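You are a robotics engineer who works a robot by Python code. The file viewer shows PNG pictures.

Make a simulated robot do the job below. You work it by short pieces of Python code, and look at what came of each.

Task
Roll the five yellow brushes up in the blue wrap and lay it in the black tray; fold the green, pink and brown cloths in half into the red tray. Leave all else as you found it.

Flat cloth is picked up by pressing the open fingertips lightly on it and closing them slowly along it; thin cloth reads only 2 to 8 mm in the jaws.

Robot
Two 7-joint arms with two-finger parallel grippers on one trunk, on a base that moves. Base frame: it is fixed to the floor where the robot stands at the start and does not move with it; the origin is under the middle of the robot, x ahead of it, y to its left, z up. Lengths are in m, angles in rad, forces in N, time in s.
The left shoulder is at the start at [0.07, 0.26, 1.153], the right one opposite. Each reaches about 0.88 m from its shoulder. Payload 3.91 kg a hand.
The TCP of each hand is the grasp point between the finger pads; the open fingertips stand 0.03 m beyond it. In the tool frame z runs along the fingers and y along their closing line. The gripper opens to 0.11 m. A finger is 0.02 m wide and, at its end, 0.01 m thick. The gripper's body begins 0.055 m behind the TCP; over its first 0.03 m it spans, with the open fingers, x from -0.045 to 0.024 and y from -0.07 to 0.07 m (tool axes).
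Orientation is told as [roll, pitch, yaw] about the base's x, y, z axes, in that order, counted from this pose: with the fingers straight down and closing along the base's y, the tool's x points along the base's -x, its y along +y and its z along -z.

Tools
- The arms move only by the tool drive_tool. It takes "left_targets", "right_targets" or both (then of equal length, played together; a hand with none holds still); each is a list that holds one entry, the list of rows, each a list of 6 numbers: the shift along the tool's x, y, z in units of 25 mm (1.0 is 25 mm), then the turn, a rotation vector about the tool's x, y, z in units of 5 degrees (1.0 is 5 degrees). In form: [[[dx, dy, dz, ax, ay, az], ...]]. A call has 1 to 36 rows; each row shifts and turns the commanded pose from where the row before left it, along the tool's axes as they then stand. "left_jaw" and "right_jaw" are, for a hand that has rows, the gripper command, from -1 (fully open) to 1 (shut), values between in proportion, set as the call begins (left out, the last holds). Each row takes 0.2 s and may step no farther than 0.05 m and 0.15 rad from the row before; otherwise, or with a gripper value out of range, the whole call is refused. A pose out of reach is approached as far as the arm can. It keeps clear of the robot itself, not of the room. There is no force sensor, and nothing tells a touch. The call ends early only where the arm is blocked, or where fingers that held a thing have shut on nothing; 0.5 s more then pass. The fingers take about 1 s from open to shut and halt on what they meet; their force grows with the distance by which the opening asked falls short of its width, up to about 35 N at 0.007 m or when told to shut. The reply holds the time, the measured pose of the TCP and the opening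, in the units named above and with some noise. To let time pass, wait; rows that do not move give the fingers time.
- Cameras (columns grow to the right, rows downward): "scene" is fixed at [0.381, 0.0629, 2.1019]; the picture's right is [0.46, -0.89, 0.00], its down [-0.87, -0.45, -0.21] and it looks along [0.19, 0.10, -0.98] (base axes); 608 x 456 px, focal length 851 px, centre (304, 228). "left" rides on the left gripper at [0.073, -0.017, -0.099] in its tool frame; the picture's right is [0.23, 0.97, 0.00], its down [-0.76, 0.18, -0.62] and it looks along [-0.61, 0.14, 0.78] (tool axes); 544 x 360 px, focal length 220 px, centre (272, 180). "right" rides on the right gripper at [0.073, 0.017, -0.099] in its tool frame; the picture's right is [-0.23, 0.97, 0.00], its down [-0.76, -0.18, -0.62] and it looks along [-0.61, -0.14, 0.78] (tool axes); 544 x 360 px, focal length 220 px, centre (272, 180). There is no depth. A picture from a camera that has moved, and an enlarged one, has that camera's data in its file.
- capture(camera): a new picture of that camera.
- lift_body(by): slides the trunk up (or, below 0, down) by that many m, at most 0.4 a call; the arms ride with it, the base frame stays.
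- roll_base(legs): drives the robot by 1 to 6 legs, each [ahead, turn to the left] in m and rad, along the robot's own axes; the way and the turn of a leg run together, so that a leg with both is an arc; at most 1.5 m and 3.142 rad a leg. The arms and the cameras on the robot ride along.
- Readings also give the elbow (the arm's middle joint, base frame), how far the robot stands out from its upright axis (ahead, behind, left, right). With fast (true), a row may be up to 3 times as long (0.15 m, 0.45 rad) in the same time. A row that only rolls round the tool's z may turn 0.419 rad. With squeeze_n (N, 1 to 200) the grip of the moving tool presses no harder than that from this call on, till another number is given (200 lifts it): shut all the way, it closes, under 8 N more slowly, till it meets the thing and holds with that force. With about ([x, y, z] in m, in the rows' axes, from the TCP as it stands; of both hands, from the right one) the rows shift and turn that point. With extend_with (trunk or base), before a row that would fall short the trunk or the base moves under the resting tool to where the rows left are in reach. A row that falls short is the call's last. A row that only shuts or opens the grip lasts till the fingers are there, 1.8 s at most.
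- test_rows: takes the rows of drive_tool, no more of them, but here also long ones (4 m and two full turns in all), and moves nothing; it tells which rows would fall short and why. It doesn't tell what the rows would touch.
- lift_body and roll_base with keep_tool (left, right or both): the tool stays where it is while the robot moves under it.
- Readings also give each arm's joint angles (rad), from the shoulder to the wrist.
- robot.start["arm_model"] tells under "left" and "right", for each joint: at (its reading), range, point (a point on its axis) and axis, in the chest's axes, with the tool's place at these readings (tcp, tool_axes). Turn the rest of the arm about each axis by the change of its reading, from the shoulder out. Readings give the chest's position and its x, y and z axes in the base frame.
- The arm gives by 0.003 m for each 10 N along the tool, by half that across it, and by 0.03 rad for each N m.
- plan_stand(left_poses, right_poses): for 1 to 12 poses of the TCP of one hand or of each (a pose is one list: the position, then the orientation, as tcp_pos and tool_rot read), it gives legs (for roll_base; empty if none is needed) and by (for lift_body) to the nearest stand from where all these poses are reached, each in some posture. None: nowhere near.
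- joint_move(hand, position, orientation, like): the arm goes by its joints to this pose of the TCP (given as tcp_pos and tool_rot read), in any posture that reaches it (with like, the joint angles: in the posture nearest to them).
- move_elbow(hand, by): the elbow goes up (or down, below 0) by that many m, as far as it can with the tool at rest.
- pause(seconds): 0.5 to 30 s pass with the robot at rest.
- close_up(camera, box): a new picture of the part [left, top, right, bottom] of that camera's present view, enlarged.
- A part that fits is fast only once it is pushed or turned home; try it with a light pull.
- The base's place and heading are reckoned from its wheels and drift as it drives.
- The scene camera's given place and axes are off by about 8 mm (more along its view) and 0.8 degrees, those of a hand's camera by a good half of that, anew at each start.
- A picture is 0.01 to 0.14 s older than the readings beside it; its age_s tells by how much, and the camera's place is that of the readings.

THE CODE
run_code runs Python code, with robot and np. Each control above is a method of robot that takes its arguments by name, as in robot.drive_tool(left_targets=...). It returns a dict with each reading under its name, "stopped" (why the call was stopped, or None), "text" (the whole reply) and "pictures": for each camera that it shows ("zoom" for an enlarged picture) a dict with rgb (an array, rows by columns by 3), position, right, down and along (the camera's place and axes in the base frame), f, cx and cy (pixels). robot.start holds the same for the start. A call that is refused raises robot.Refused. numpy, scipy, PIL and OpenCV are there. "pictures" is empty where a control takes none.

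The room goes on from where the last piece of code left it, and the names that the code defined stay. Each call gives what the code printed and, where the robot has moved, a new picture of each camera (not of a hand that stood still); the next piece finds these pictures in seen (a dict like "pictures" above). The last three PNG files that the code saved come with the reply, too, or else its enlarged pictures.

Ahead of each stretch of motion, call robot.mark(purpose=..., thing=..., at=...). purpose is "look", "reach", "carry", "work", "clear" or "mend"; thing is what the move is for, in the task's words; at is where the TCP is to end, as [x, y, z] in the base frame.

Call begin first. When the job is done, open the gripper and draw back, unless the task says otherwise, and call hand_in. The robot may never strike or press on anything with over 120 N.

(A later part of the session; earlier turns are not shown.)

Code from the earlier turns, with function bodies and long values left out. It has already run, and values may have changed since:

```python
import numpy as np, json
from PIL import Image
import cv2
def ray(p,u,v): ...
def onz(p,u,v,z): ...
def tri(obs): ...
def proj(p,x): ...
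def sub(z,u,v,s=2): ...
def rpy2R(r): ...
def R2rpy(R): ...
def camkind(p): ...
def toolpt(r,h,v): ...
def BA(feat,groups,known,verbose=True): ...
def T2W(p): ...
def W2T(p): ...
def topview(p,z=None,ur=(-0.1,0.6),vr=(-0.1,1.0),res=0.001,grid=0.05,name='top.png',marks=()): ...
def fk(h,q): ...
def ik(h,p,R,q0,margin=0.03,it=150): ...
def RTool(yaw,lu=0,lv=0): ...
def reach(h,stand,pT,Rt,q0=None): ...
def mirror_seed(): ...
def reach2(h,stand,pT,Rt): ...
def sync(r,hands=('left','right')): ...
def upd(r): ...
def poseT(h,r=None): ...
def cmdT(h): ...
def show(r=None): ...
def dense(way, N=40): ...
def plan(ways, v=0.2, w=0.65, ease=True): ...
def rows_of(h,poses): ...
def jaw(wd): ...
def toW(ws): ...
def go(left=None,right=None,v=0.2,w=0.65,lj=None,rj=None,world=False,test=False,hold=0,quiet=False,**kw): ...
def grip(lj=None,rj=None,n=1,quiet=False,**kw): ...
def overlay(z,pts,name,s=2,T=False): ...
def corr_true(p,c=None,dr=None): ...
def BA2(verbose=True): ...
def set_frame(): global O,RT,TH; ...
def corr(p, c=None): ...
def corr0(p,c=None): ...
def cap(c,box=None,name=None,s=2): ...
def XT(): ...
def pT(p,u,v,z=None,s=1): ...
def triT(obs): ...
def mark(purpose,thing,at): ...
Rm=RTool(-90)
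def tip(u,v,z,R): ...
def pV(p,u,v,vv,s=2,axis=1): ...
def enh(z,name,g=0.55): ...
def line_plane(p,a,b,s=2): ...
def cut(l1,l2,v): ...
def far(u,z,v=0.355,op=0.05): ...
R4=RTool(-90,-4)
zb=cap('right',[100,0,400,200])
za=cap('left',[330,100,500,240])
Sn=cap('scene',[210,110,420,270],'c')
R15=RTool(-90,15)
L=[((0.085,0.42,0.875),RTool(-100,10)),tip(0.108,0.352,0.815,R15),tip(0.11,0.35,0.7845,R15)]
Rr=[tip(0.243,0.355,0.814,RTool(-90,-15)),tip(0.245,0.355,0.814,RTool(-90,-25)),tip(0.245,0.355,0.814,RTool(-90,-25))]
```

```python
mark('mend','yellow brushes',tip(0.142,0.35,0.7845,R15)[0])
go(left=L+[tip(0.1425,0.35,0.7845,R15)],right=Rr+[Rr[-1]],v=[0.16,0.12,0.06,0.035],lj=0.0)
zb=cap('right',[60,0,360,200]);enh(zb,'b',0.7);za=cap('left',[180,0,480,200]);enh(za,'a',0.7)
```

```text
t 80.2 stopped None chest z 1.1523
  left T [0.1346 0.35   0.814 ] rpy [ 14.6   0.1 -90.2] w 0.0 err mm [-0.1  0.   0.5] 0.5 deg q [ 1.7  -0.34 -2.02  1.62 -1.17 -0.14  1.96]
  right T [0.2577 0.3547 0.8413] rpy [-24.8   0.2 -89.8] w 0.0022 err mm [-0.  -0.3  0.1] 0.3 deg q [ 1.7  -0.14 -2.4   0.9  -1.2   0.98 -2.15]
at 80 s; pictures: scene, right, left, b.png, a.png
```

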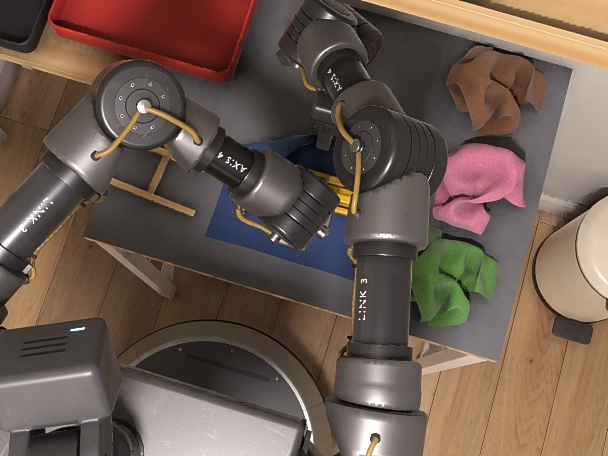

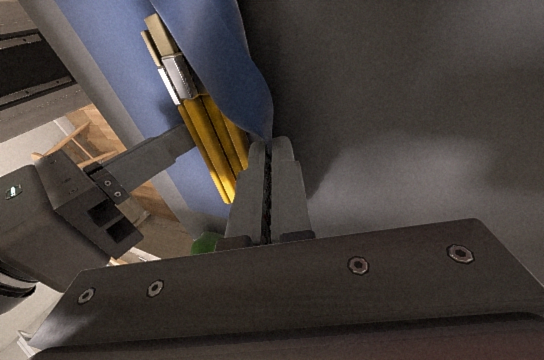

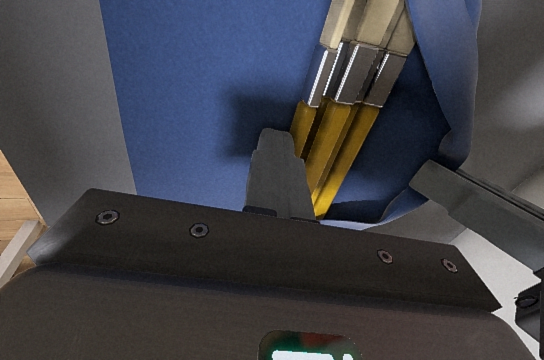

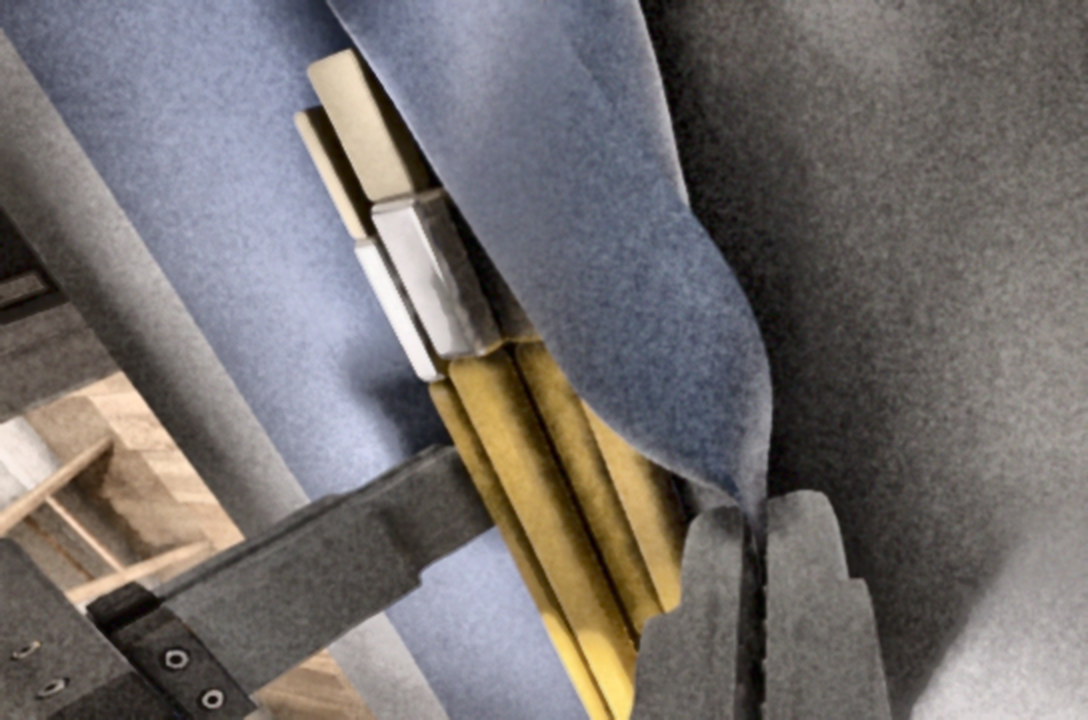

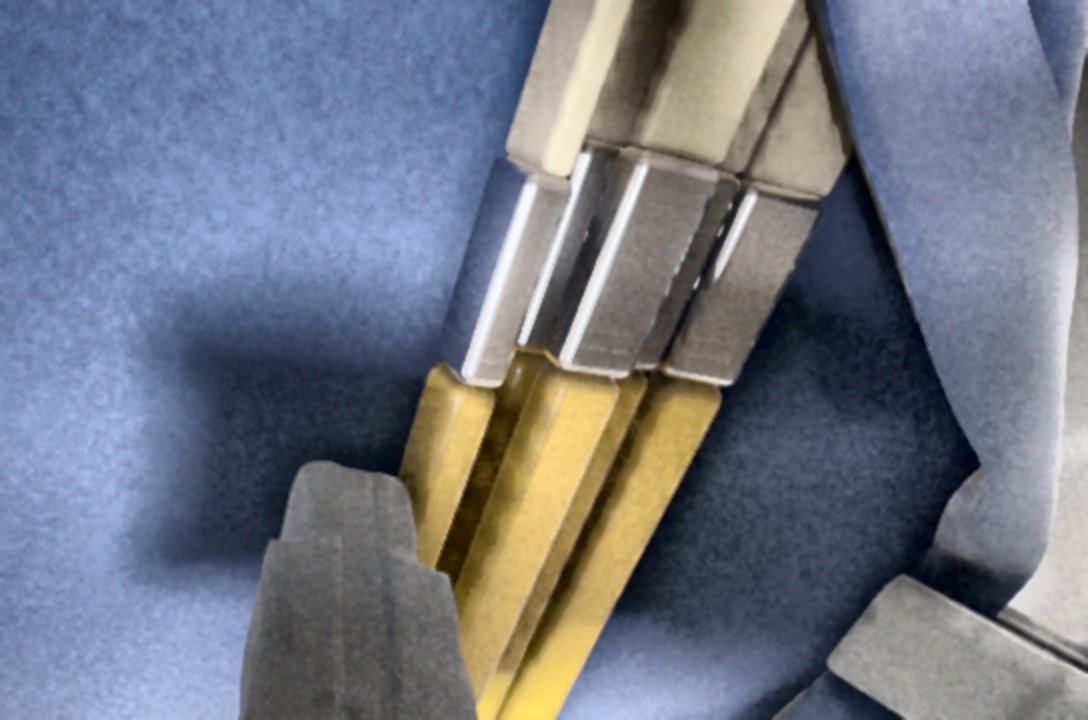

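```python
mark('work','blue wrap',tip(0.141,0.355,0.797,RTool(-90,35))[0])
L=[((0.105,0.37,0.85),RTool(-95,12)),((0.07,0.50,0.885),RTool(-125,5)),((0.06,0.57,0.885),RTool(-150,0)),((0.056,0.58,0.885),RTool(-165,0)),((0.053,0.585,0.885),RTool(-175,0)),((0.05,0.585,0.885),RTool(-180,0)),((0.05,0.585,0.885),RTool(-180,0))]
Rr=[tip(0.243,0.355,0.817,RTool(-90,-22)),tip(0.232,0.355,0.828,RTool(-90,-10)),tip(0.205,0.355,0.838,RTool(-90,3)),tip(0.18,0.355,0.834,RTool(-90,14)),tip(0.16,0.355,0.822,RTool(-90,24)),tip(0.147,0.355,0.807,RTool(-90,31)),tip(0.141,0.355,0.797,RTool(-90,35))]
go(left=L,right=Rr,test=True)
go(left=L,right=Rr,v=[0.12,0.2,0.15,0.07,0.06,0.05,0.04],lj=0.04)
zb=cap('right',[120,0,420,200]);enh(zb,'b',0.7);Sn=cap('scene',[200,120,420,290],'c')
```

```text
15 rows: every row is in reach
t 84.5 stopped None chest z 1.1527
  left T [0.05   0.5849 0.8864] rpy [   0.    -0.1 -179.8] w 0.04 err mm [ 0.  -0.1  1.4] 0.2 deg q [ 1.87  0.29 -1.97  2.41 -1.15 -0.03  0.48]
  right T [0.1239 0.3555 0.823 ] rpy [ 35.2   0.1 -89.9] w 0.0022 err mm [0.2 0.5 1.4] 0.2 deg q [ 1.76 -0.22 -2.32  2.28 -1.35 -0.73 -0.56]
at 85 s; pictures: scene, right, left, b.png, c.png
```

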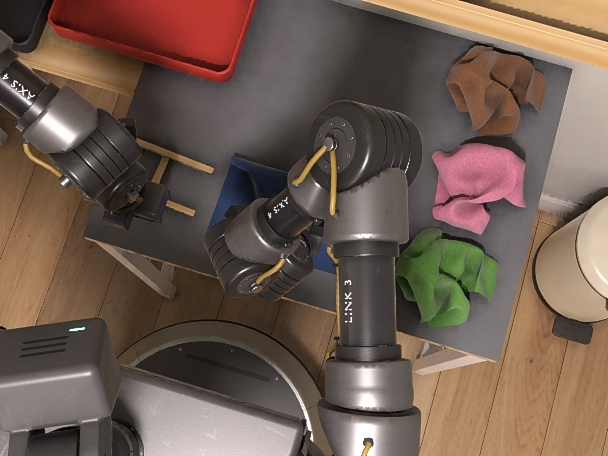

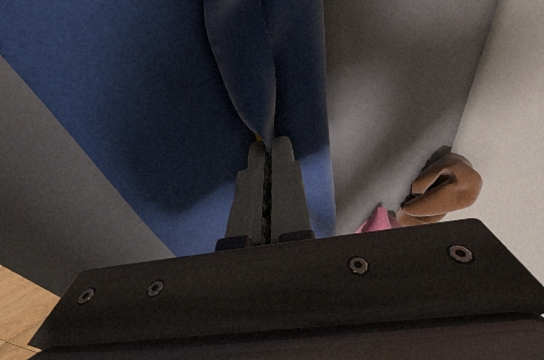

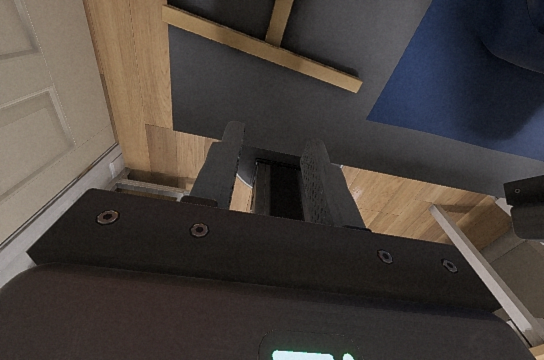

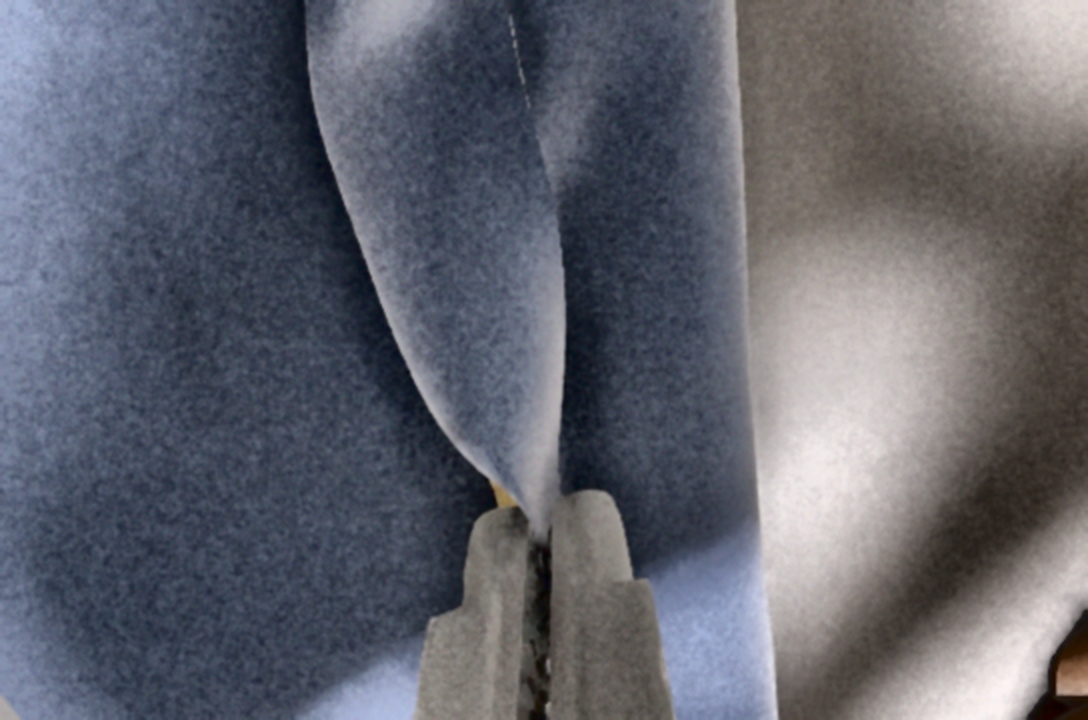

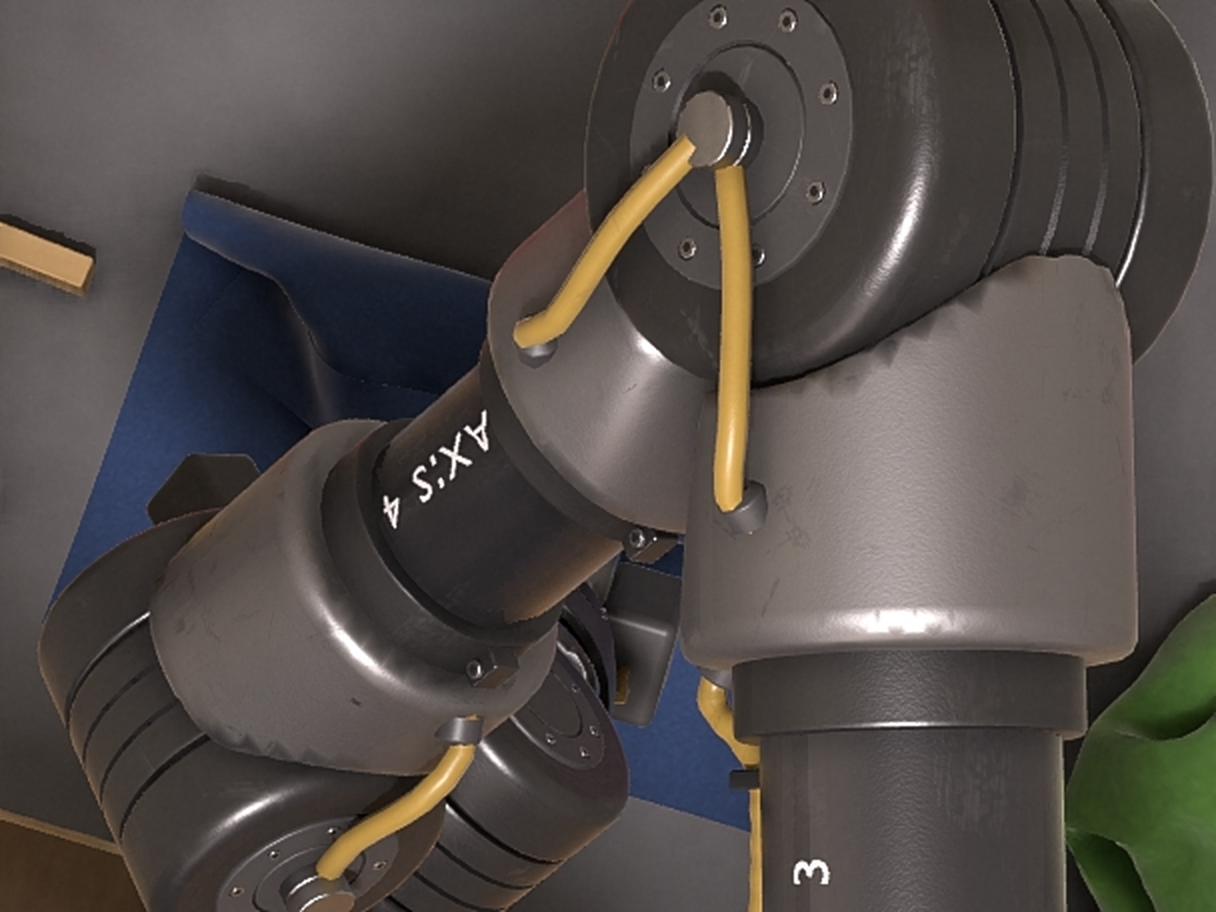

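```python
mark('clear','blue wrap',[0.10,0.35,0.855])
grip(rj=0.02,squeeze_n=200,quiet=True)
mark('reach','blue wrap',[0.048,0.243,0.81])
Rr=[((0.10,0.352,0.85),RTool(-92,32)),((0.065,0.29,0.885),RTool(-130,15)),((0.05,0.245,0.885),RTool(-180,0))]
go(right=Rr,v=[0.1,0.16,0.16],w=0.72,rj=0.04)
Sn=cap('scene',[190,120,430,300]);enh(Sn,'c',0.8);topview(Sn,ur=(-0.02,0.26),vr=(0.15,0.56),res=0.0004)
zb=cap('right',[0,0,400,220]);enh(zb,'b',0.7)
```

```text
t 88.7 stopped None chest z 1.1535
  left T [0.0501 0.5855 0.8858] rpy [   0.    -0.2 -179.8] w 0.04 err mm [0.1 0.5 0.8] 0.2 deg q [ 1.86  0.29 -1.97  2.41 -1.15 -0.04  0.48]
  right T [0.049  0.2455 0.885 ] rpy [  0.    0.1 179.9] w 0.0402 err mm [-1.   0.5  0. ] 0.2 deg q [ 2.06  0.34 -2.33  2.47 -0.85 -0.11  0.35]
at 89 s; pictures: scene, right, c.png, top.png, b.png
```

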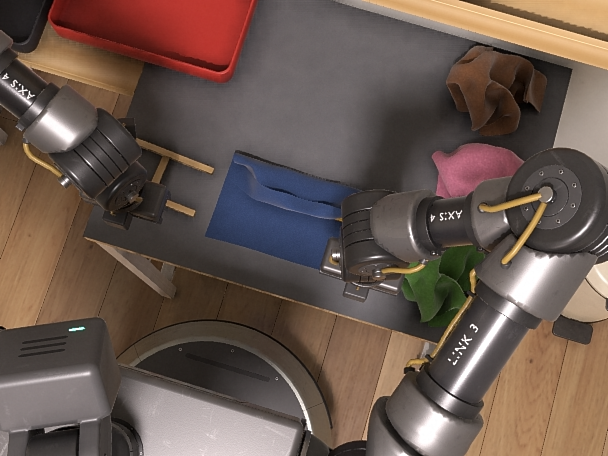

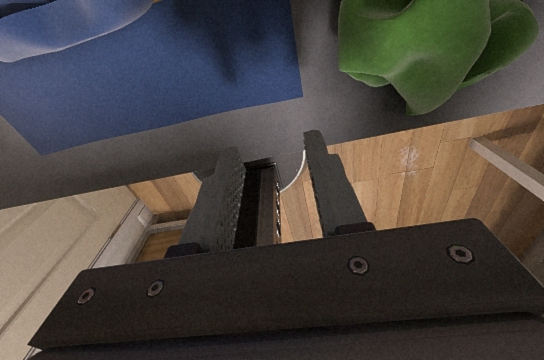

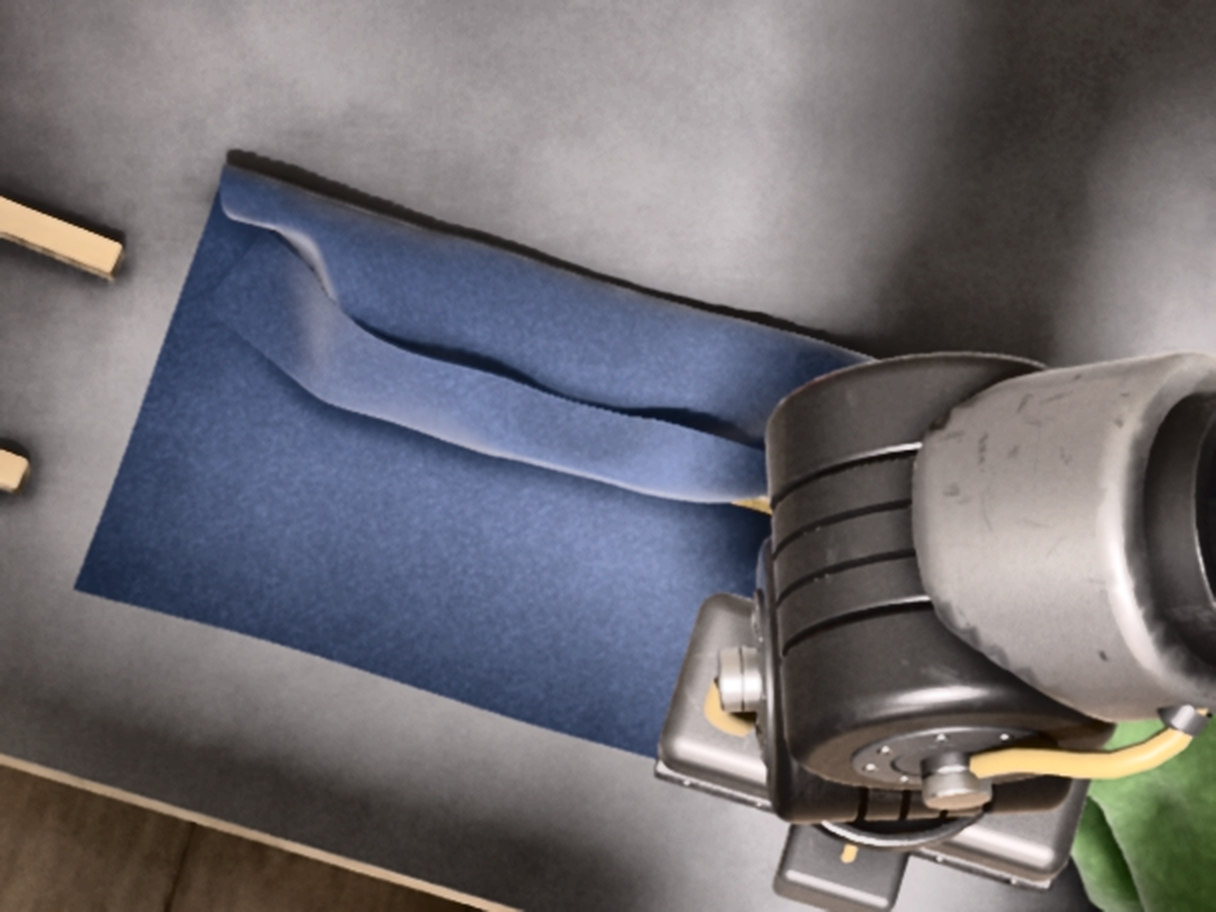

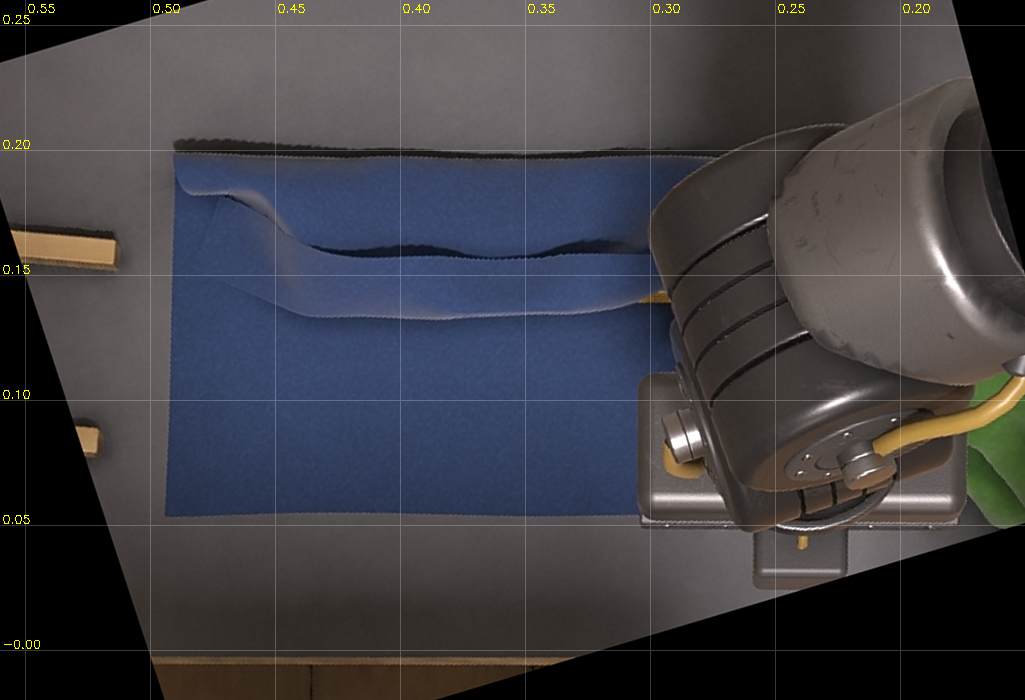

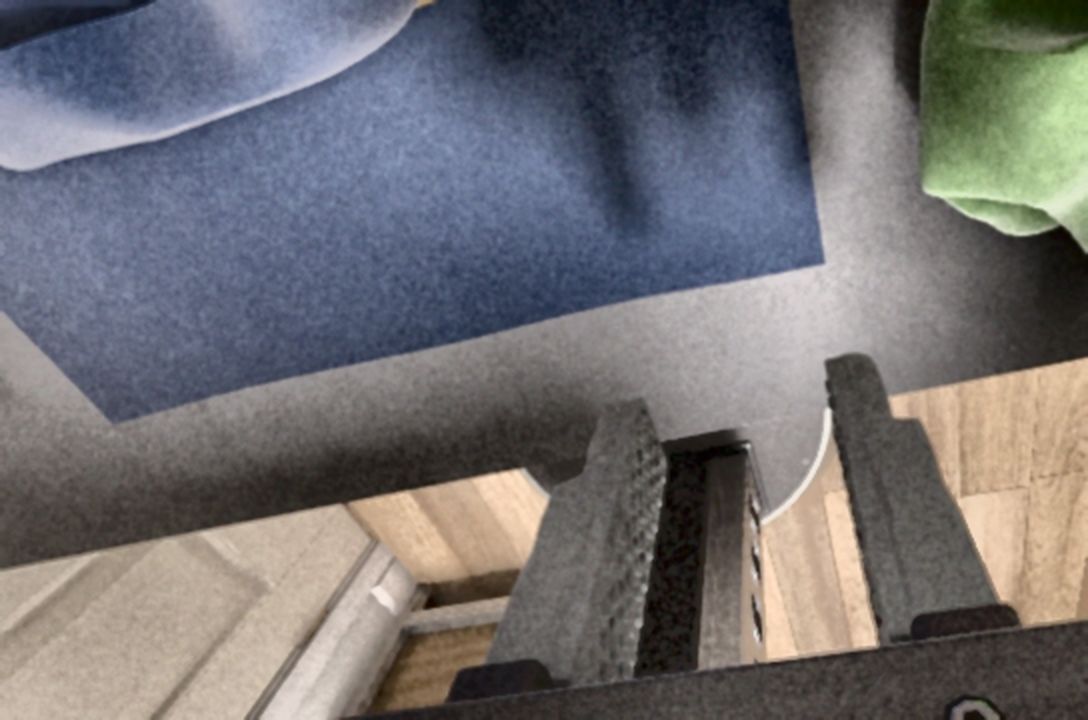

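```python
R180=RTool(180)
mark('mend','blue wrap',[0.175,0.36,0.832])
go(right=[((0.14,0.33,0.875),R180),((0.176,0.36,0.845),R180)],v=0.16,rj=0.082)
zb=cap('right',[60,20,480,260]);enh(zb,'b',0.7);Sn=cap('scene',[190,120,430,300]);enh(Sn,'c',0.8)
```

```text
t 90.6 stopped None chest z 1.1522
  left T [0.0501 0.5852 0.8859] rpy [   0.    -0.1 -179.8] w 0.04 err mm [0.1 0.2 0.9] 0.2 deg q [ 1.87  0.29 -1.97  2.41 -1.15 -0.03  0.48]
  right T [0.1754 0.3598 0.8448] rpy [ -0.1   0.  179.9] w 0.0816 err mm [-0.6 -0.2 -0.2] 0.1 deg q [ 1.84  0.12 -2.16  1.84 -0.97  0.13  0.11]
at 91 s; pictures: scene, right, b.png, c.png
```

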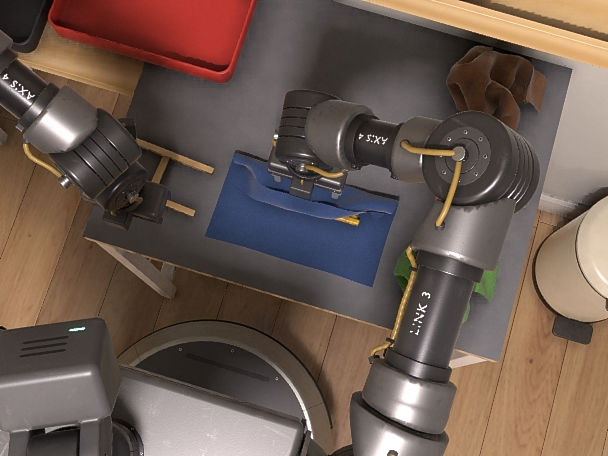

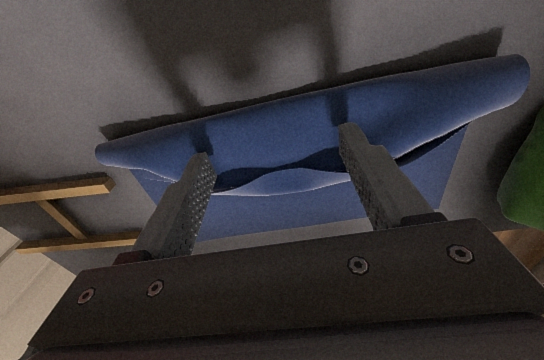

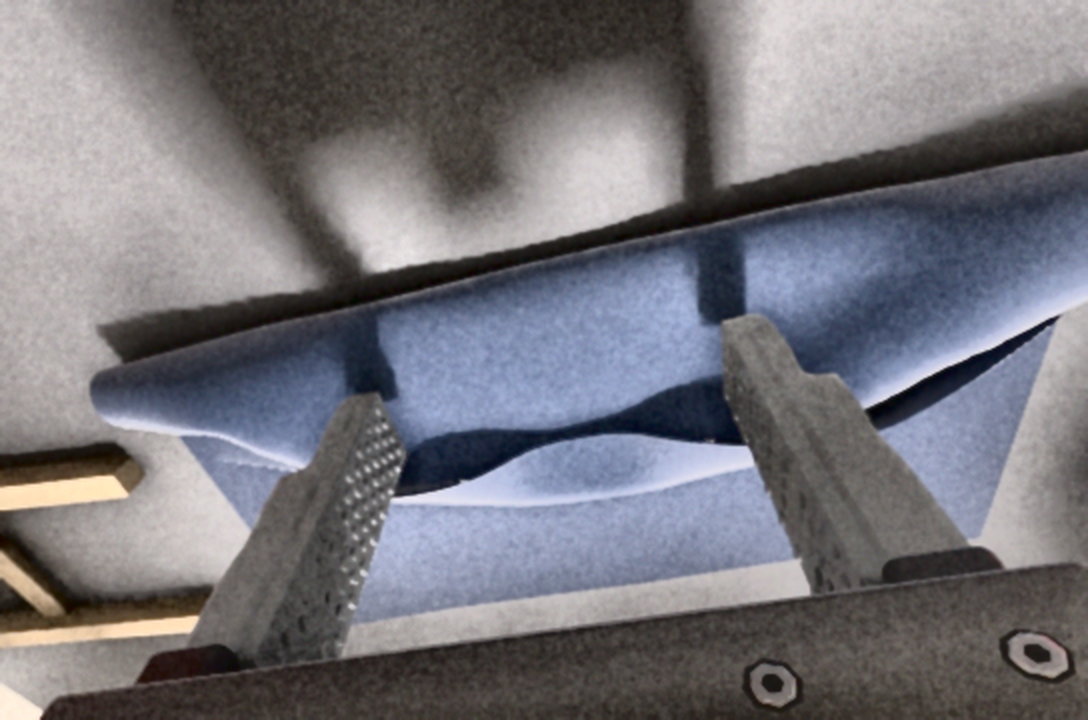

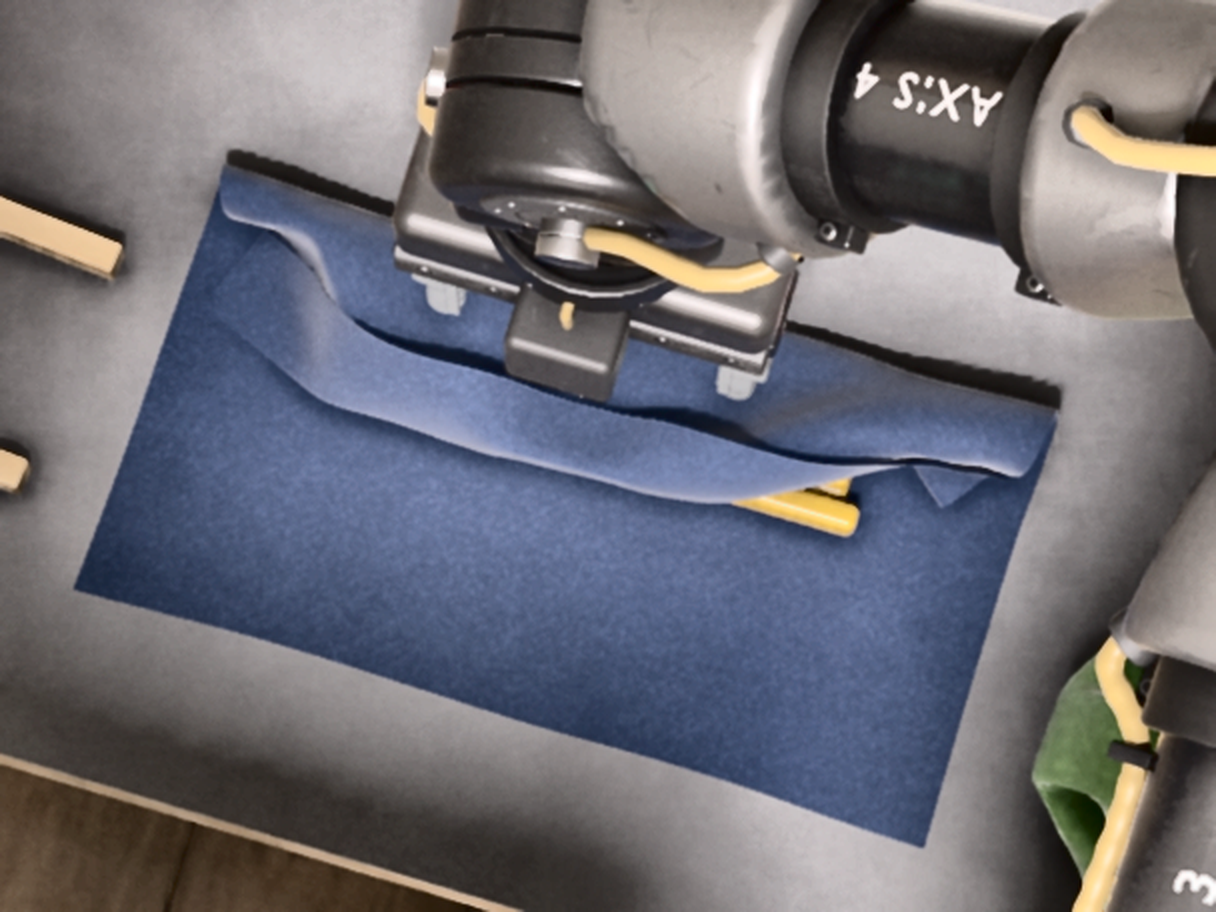

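```python
def epi(src,pts,dst,name,zs=np.arange(0.78,0.8301,0.005),s=2,g=0.7):
    enh(dst,name,g);a=np.array(Image.open(name+'.png'));q=corr(dst)
    for i,uv in enumerate(pts):
        for z in zs:
            w=proj(q,onz(corr(src),uv[0]/s,uv[1]/s,z))*2
            if abs(w).max()<4000:
                big=abs(round(z*100)-z*100)<1e-6
                cv2.circle(a,(int(w[0]),int(w[1])),3 if big else 1,(255,0,0),-1)
                if big: cv2.putText(a,'%d:%.2f'%(i,z),(int(w[0])+4,int(w[1])+4),0,0.38,(255,255,0),1)
    Image.fromarray(a).save(name+'.png')
pts=[(480,368),(590,405),(670,421),(560,468),(790,324)]
epi(Sn,pts,zb,'b');print([pT(Sn,*p,0.805,2)[:2] for p in pts],pT(Sn,850,534,0.783,2),pT(Sn,850,492,0.79,2))
```

```text
[array([0.1523, 0.3911]), array([0.1509, 0.3551]), array([0.1531, 0.3299]), array([0.1291, 0.3582]), array([0.1936, 0.3029])] [0.1397 0.2665 0.783 ] [0.151  0.2703 0.79  ]
at 91 s; pictures: b.png
```

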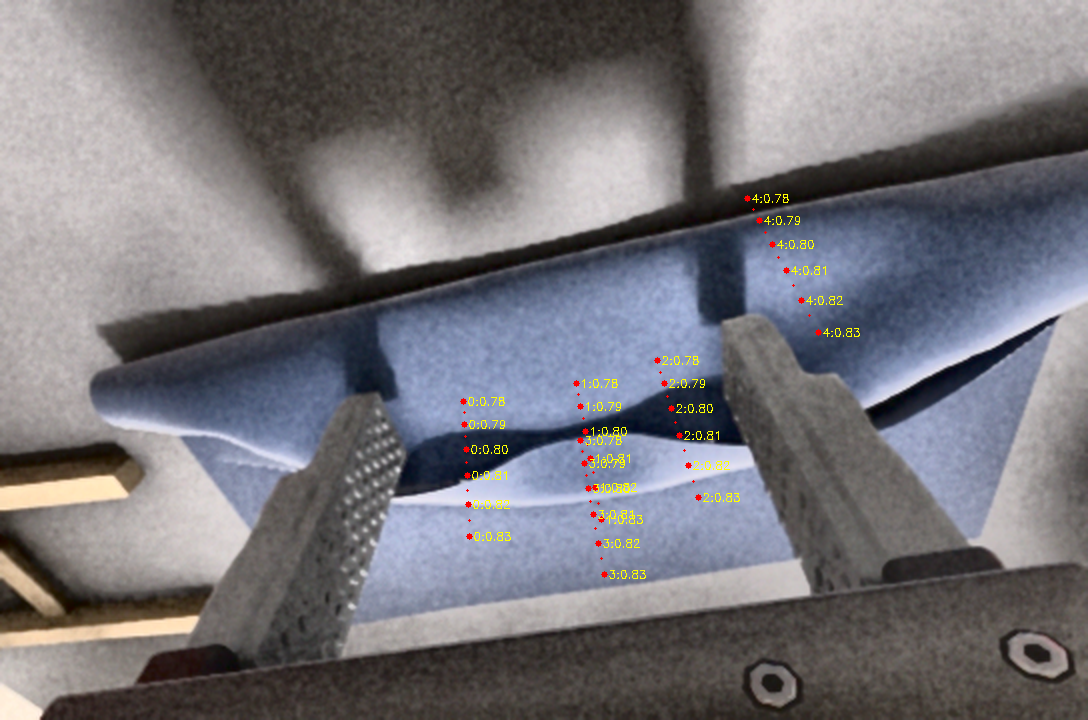

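```python
mark('work','blue wrap',[0.09,0.36,0.82])
go(right=[((0.173,0.36,0.8335),R180),((0.128,0.36,0.8335),R180)],v=0.045)
zb=cap('right',[40,20,500,260]);enh(zb,'b',0.7);Sn=cap('scene',[190,120,430,300]);enh(Sn,'c',0.8);za=cap('left',[360,0,544,130]);enh(za,'a',0.7)
```

```text
t 92.6 stopped None chest z 1.1535
  left T [0.0501 0.5853 0.8859] rpy [   0.    -0.2 -179.8] w 0.04 err mm [0.1 0.3 0.9] 0.2 deg q [ 1.86  0.29 -1.97  2.41 -1.15 -0.04  0.48]
  right T [0.1277 0.3599 0.8332] rpy [ -0.1   0.  179.9] w 0.0816 err mm [-0.3 -0.1 -0.3] 0.2 deg q [ 1.83  0.11 -2.16  2.   -0.96  0.01  0.25]
at 93 s; pictures: scene, right, b.png, c.png, a.png
```

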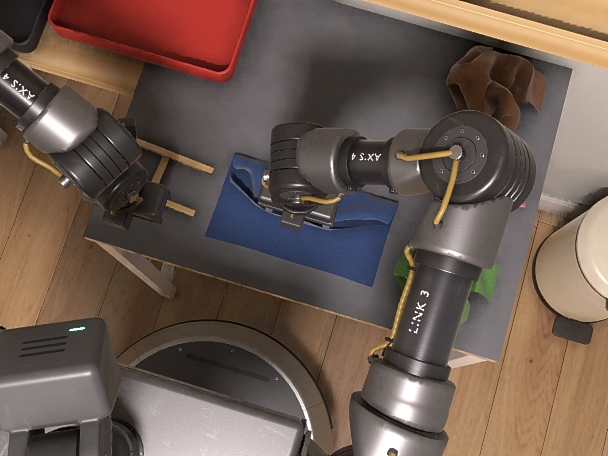

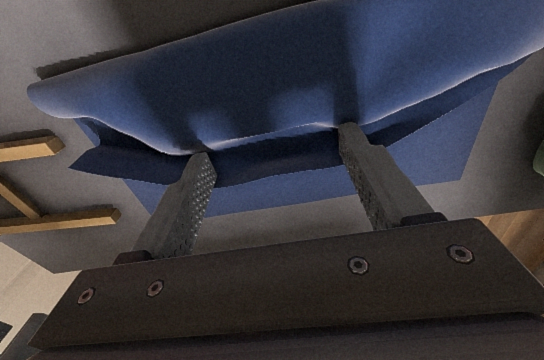

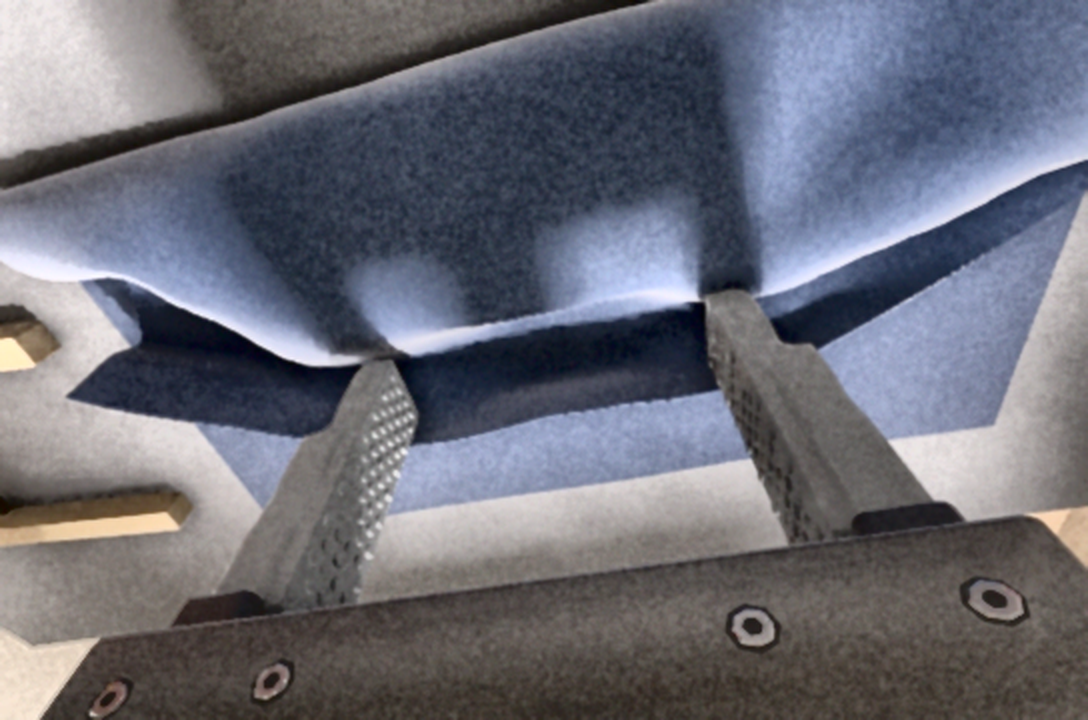

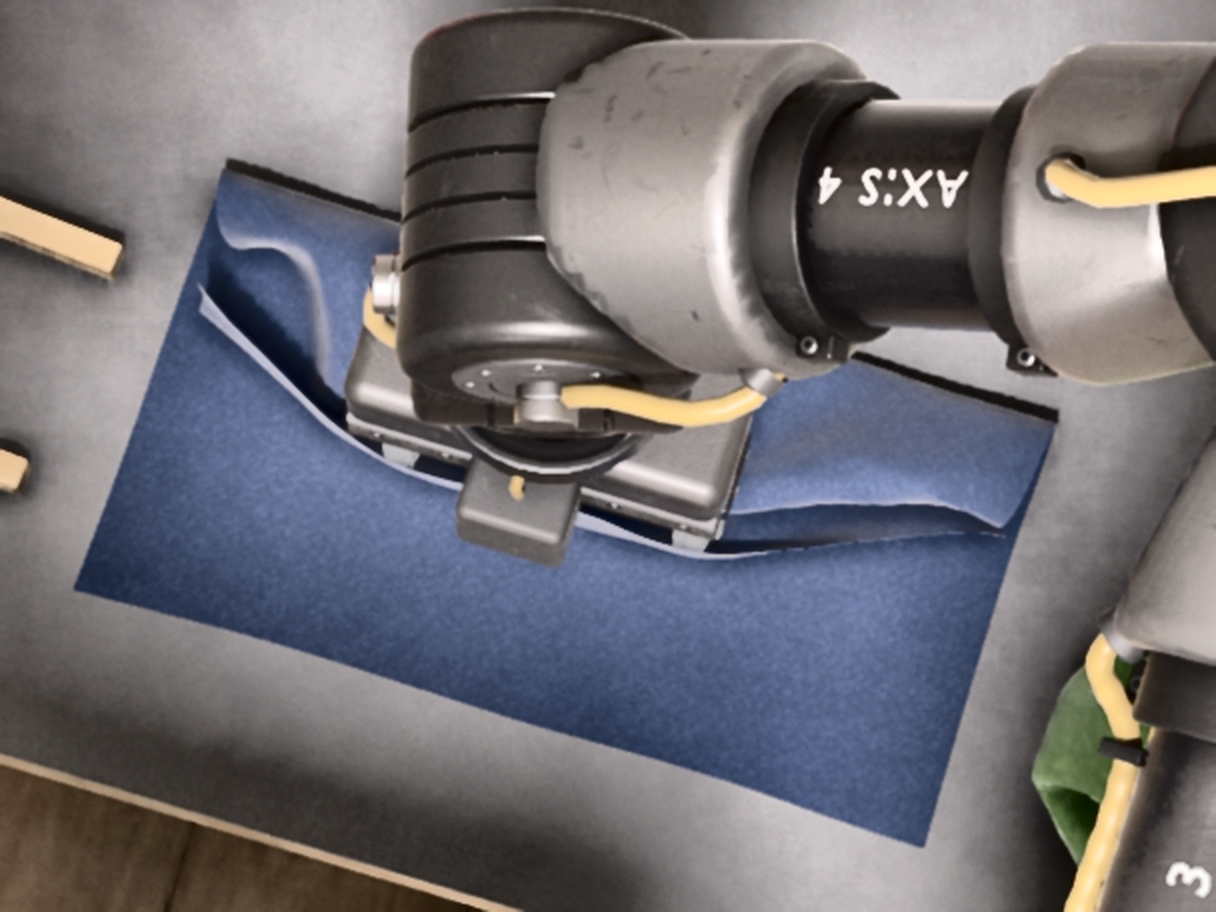

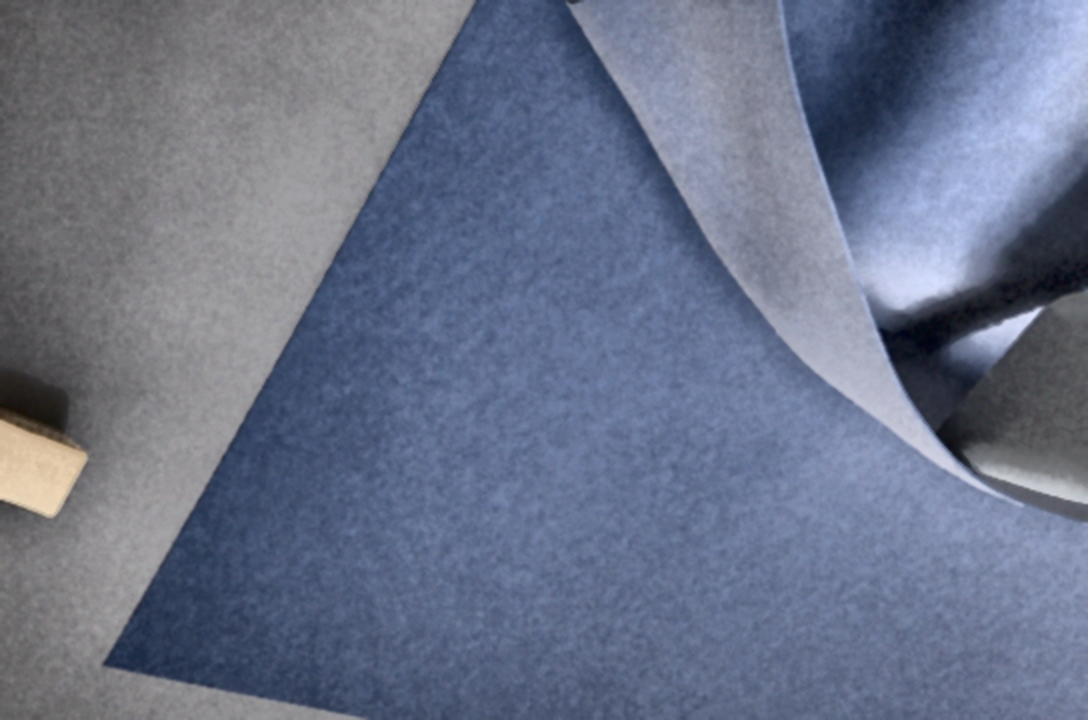

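```python
go(right=[((0.116,0.36,0.829),R180),((0.104,0.36,0.819),R180),((0.088,0.36,0.8165),R180)],v=0.04)
zb=cap('right',[40,0,500,240]);enh(zb,'b',0.7);Sn=cap('scene',[190,120,430,300]);enh(Sn,'c',0.8)
```

```text
t 94.6 stopped None chest z 1.1517
  left T [0.0502 0.5852 0.8859] rpy [   0.    -0.2 -179.8] w 0.04 err mm [0.2 0.2 0.9] 0.2 deg q [ 1.87  0.29 -1.97  2.41 -1.15 -0.03  0.48]
  right T [0.0877 0.3596 0.8168] rpy [ -0.1   0.  179.9] w 0.0816 err mm [-0.3 -0.4  0.3] 0.2 deg q [ 1.8   0.08 -2.17  2.11 -0.96 -0.09  0.37]
at 95 s; pictures: scene, right, b.png, c.png
```

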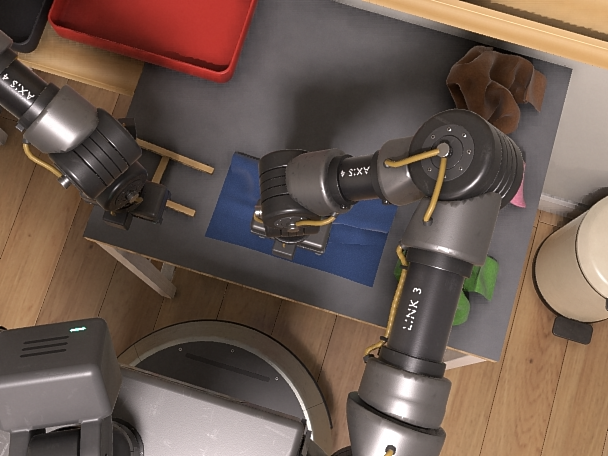

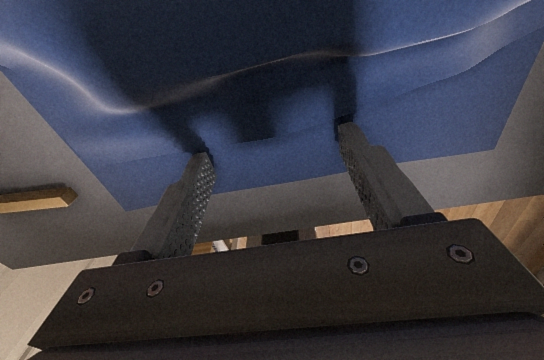

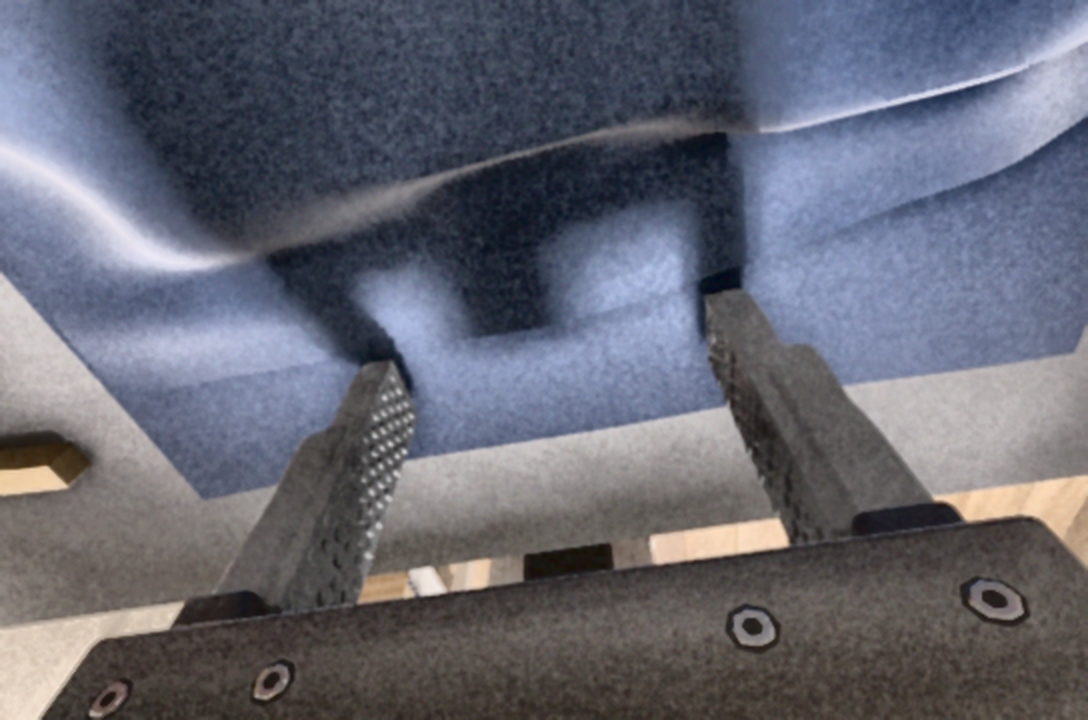

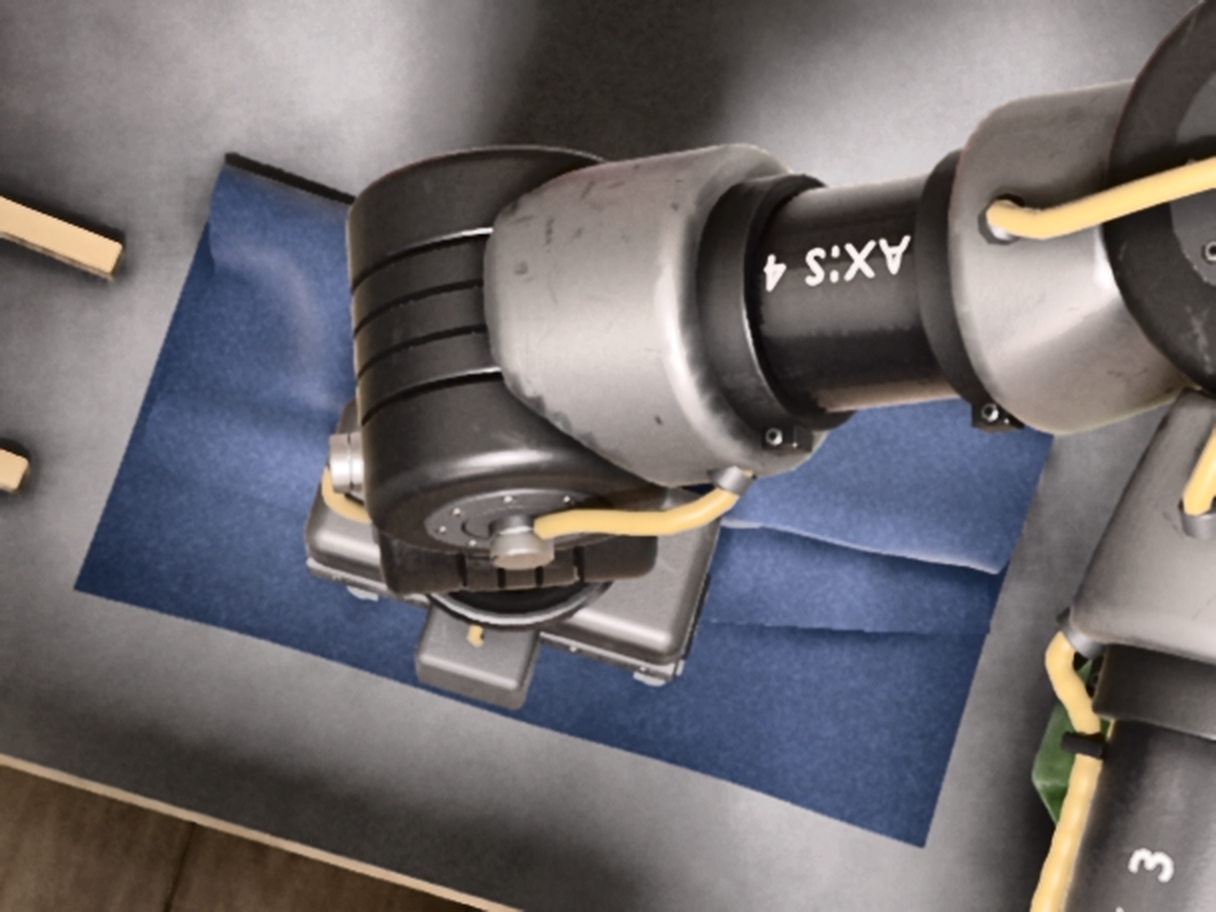

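```python
cl,cr=pT(Sn,75,588,0.781,2),pT(Sn,924,846,0.781,2);print(cl,cr)
mark('reach','blue wrap',[cl[0]+0.004,cl[1]-0.028,0.8097])
L=[((0.05,0.57,0.88),R180),((0.056,0.48,0.85),R180),((cl[0]+0.004,cl[1]-0.028,0.825),R180),((cl[0]+0.004,cl[1]-0.028,0.8097),R180)]
Rr=[((0.08,0.35,0.835),R180),((0.06,0.26,0.84),R180),((cr[0]+0.004,cr[1]+0.028,0.825),R180),((cr[0]+0.004,cr[1]+0.028,0.8097),R180)]
go(left=L,right=Rr,test=True)
go(left=L,right=Rr,v=[0.08,0.16,0.1,0.03],lj=0.04,rj=0.04)
za=cap('left',[130,0,544,240]);enh(za,'a',0.7);zb=cap('right',[0,0,414,240]);enh(zb,'b',0.7);Sn=cap('scene',[190,120,430,300]);enh(Sn,'c',0.8)
```

```text
[0.0538 0.4937 0.781 ] [0.052  0.2176 0.781 ]
6 rows: every row is in reach
t 97.0 stopped None chest z 1.1539
  left T [0.0576 0.4652 0.811 ] rpy [   0.    -0.1 -179.8] w 0.04 err mm [-0.2 -0.5  1.3] 0.2 deg q [ 1.68 -0.05 -2.01  2.05 -1.12 -0.1   0.48]
  right T [0.0554 0.2451 0.8111] rpy [ -0.1   0.1 179.9] w 0.0404 err mm [-0.6 -0.5  1.4] 0.2 deg q [ 1.75  0.4  -2.22  2.35 -1.02 -0.26  0.26]
at 97 s; pictures: scene, right, left, a.png, b.png, c.png
```

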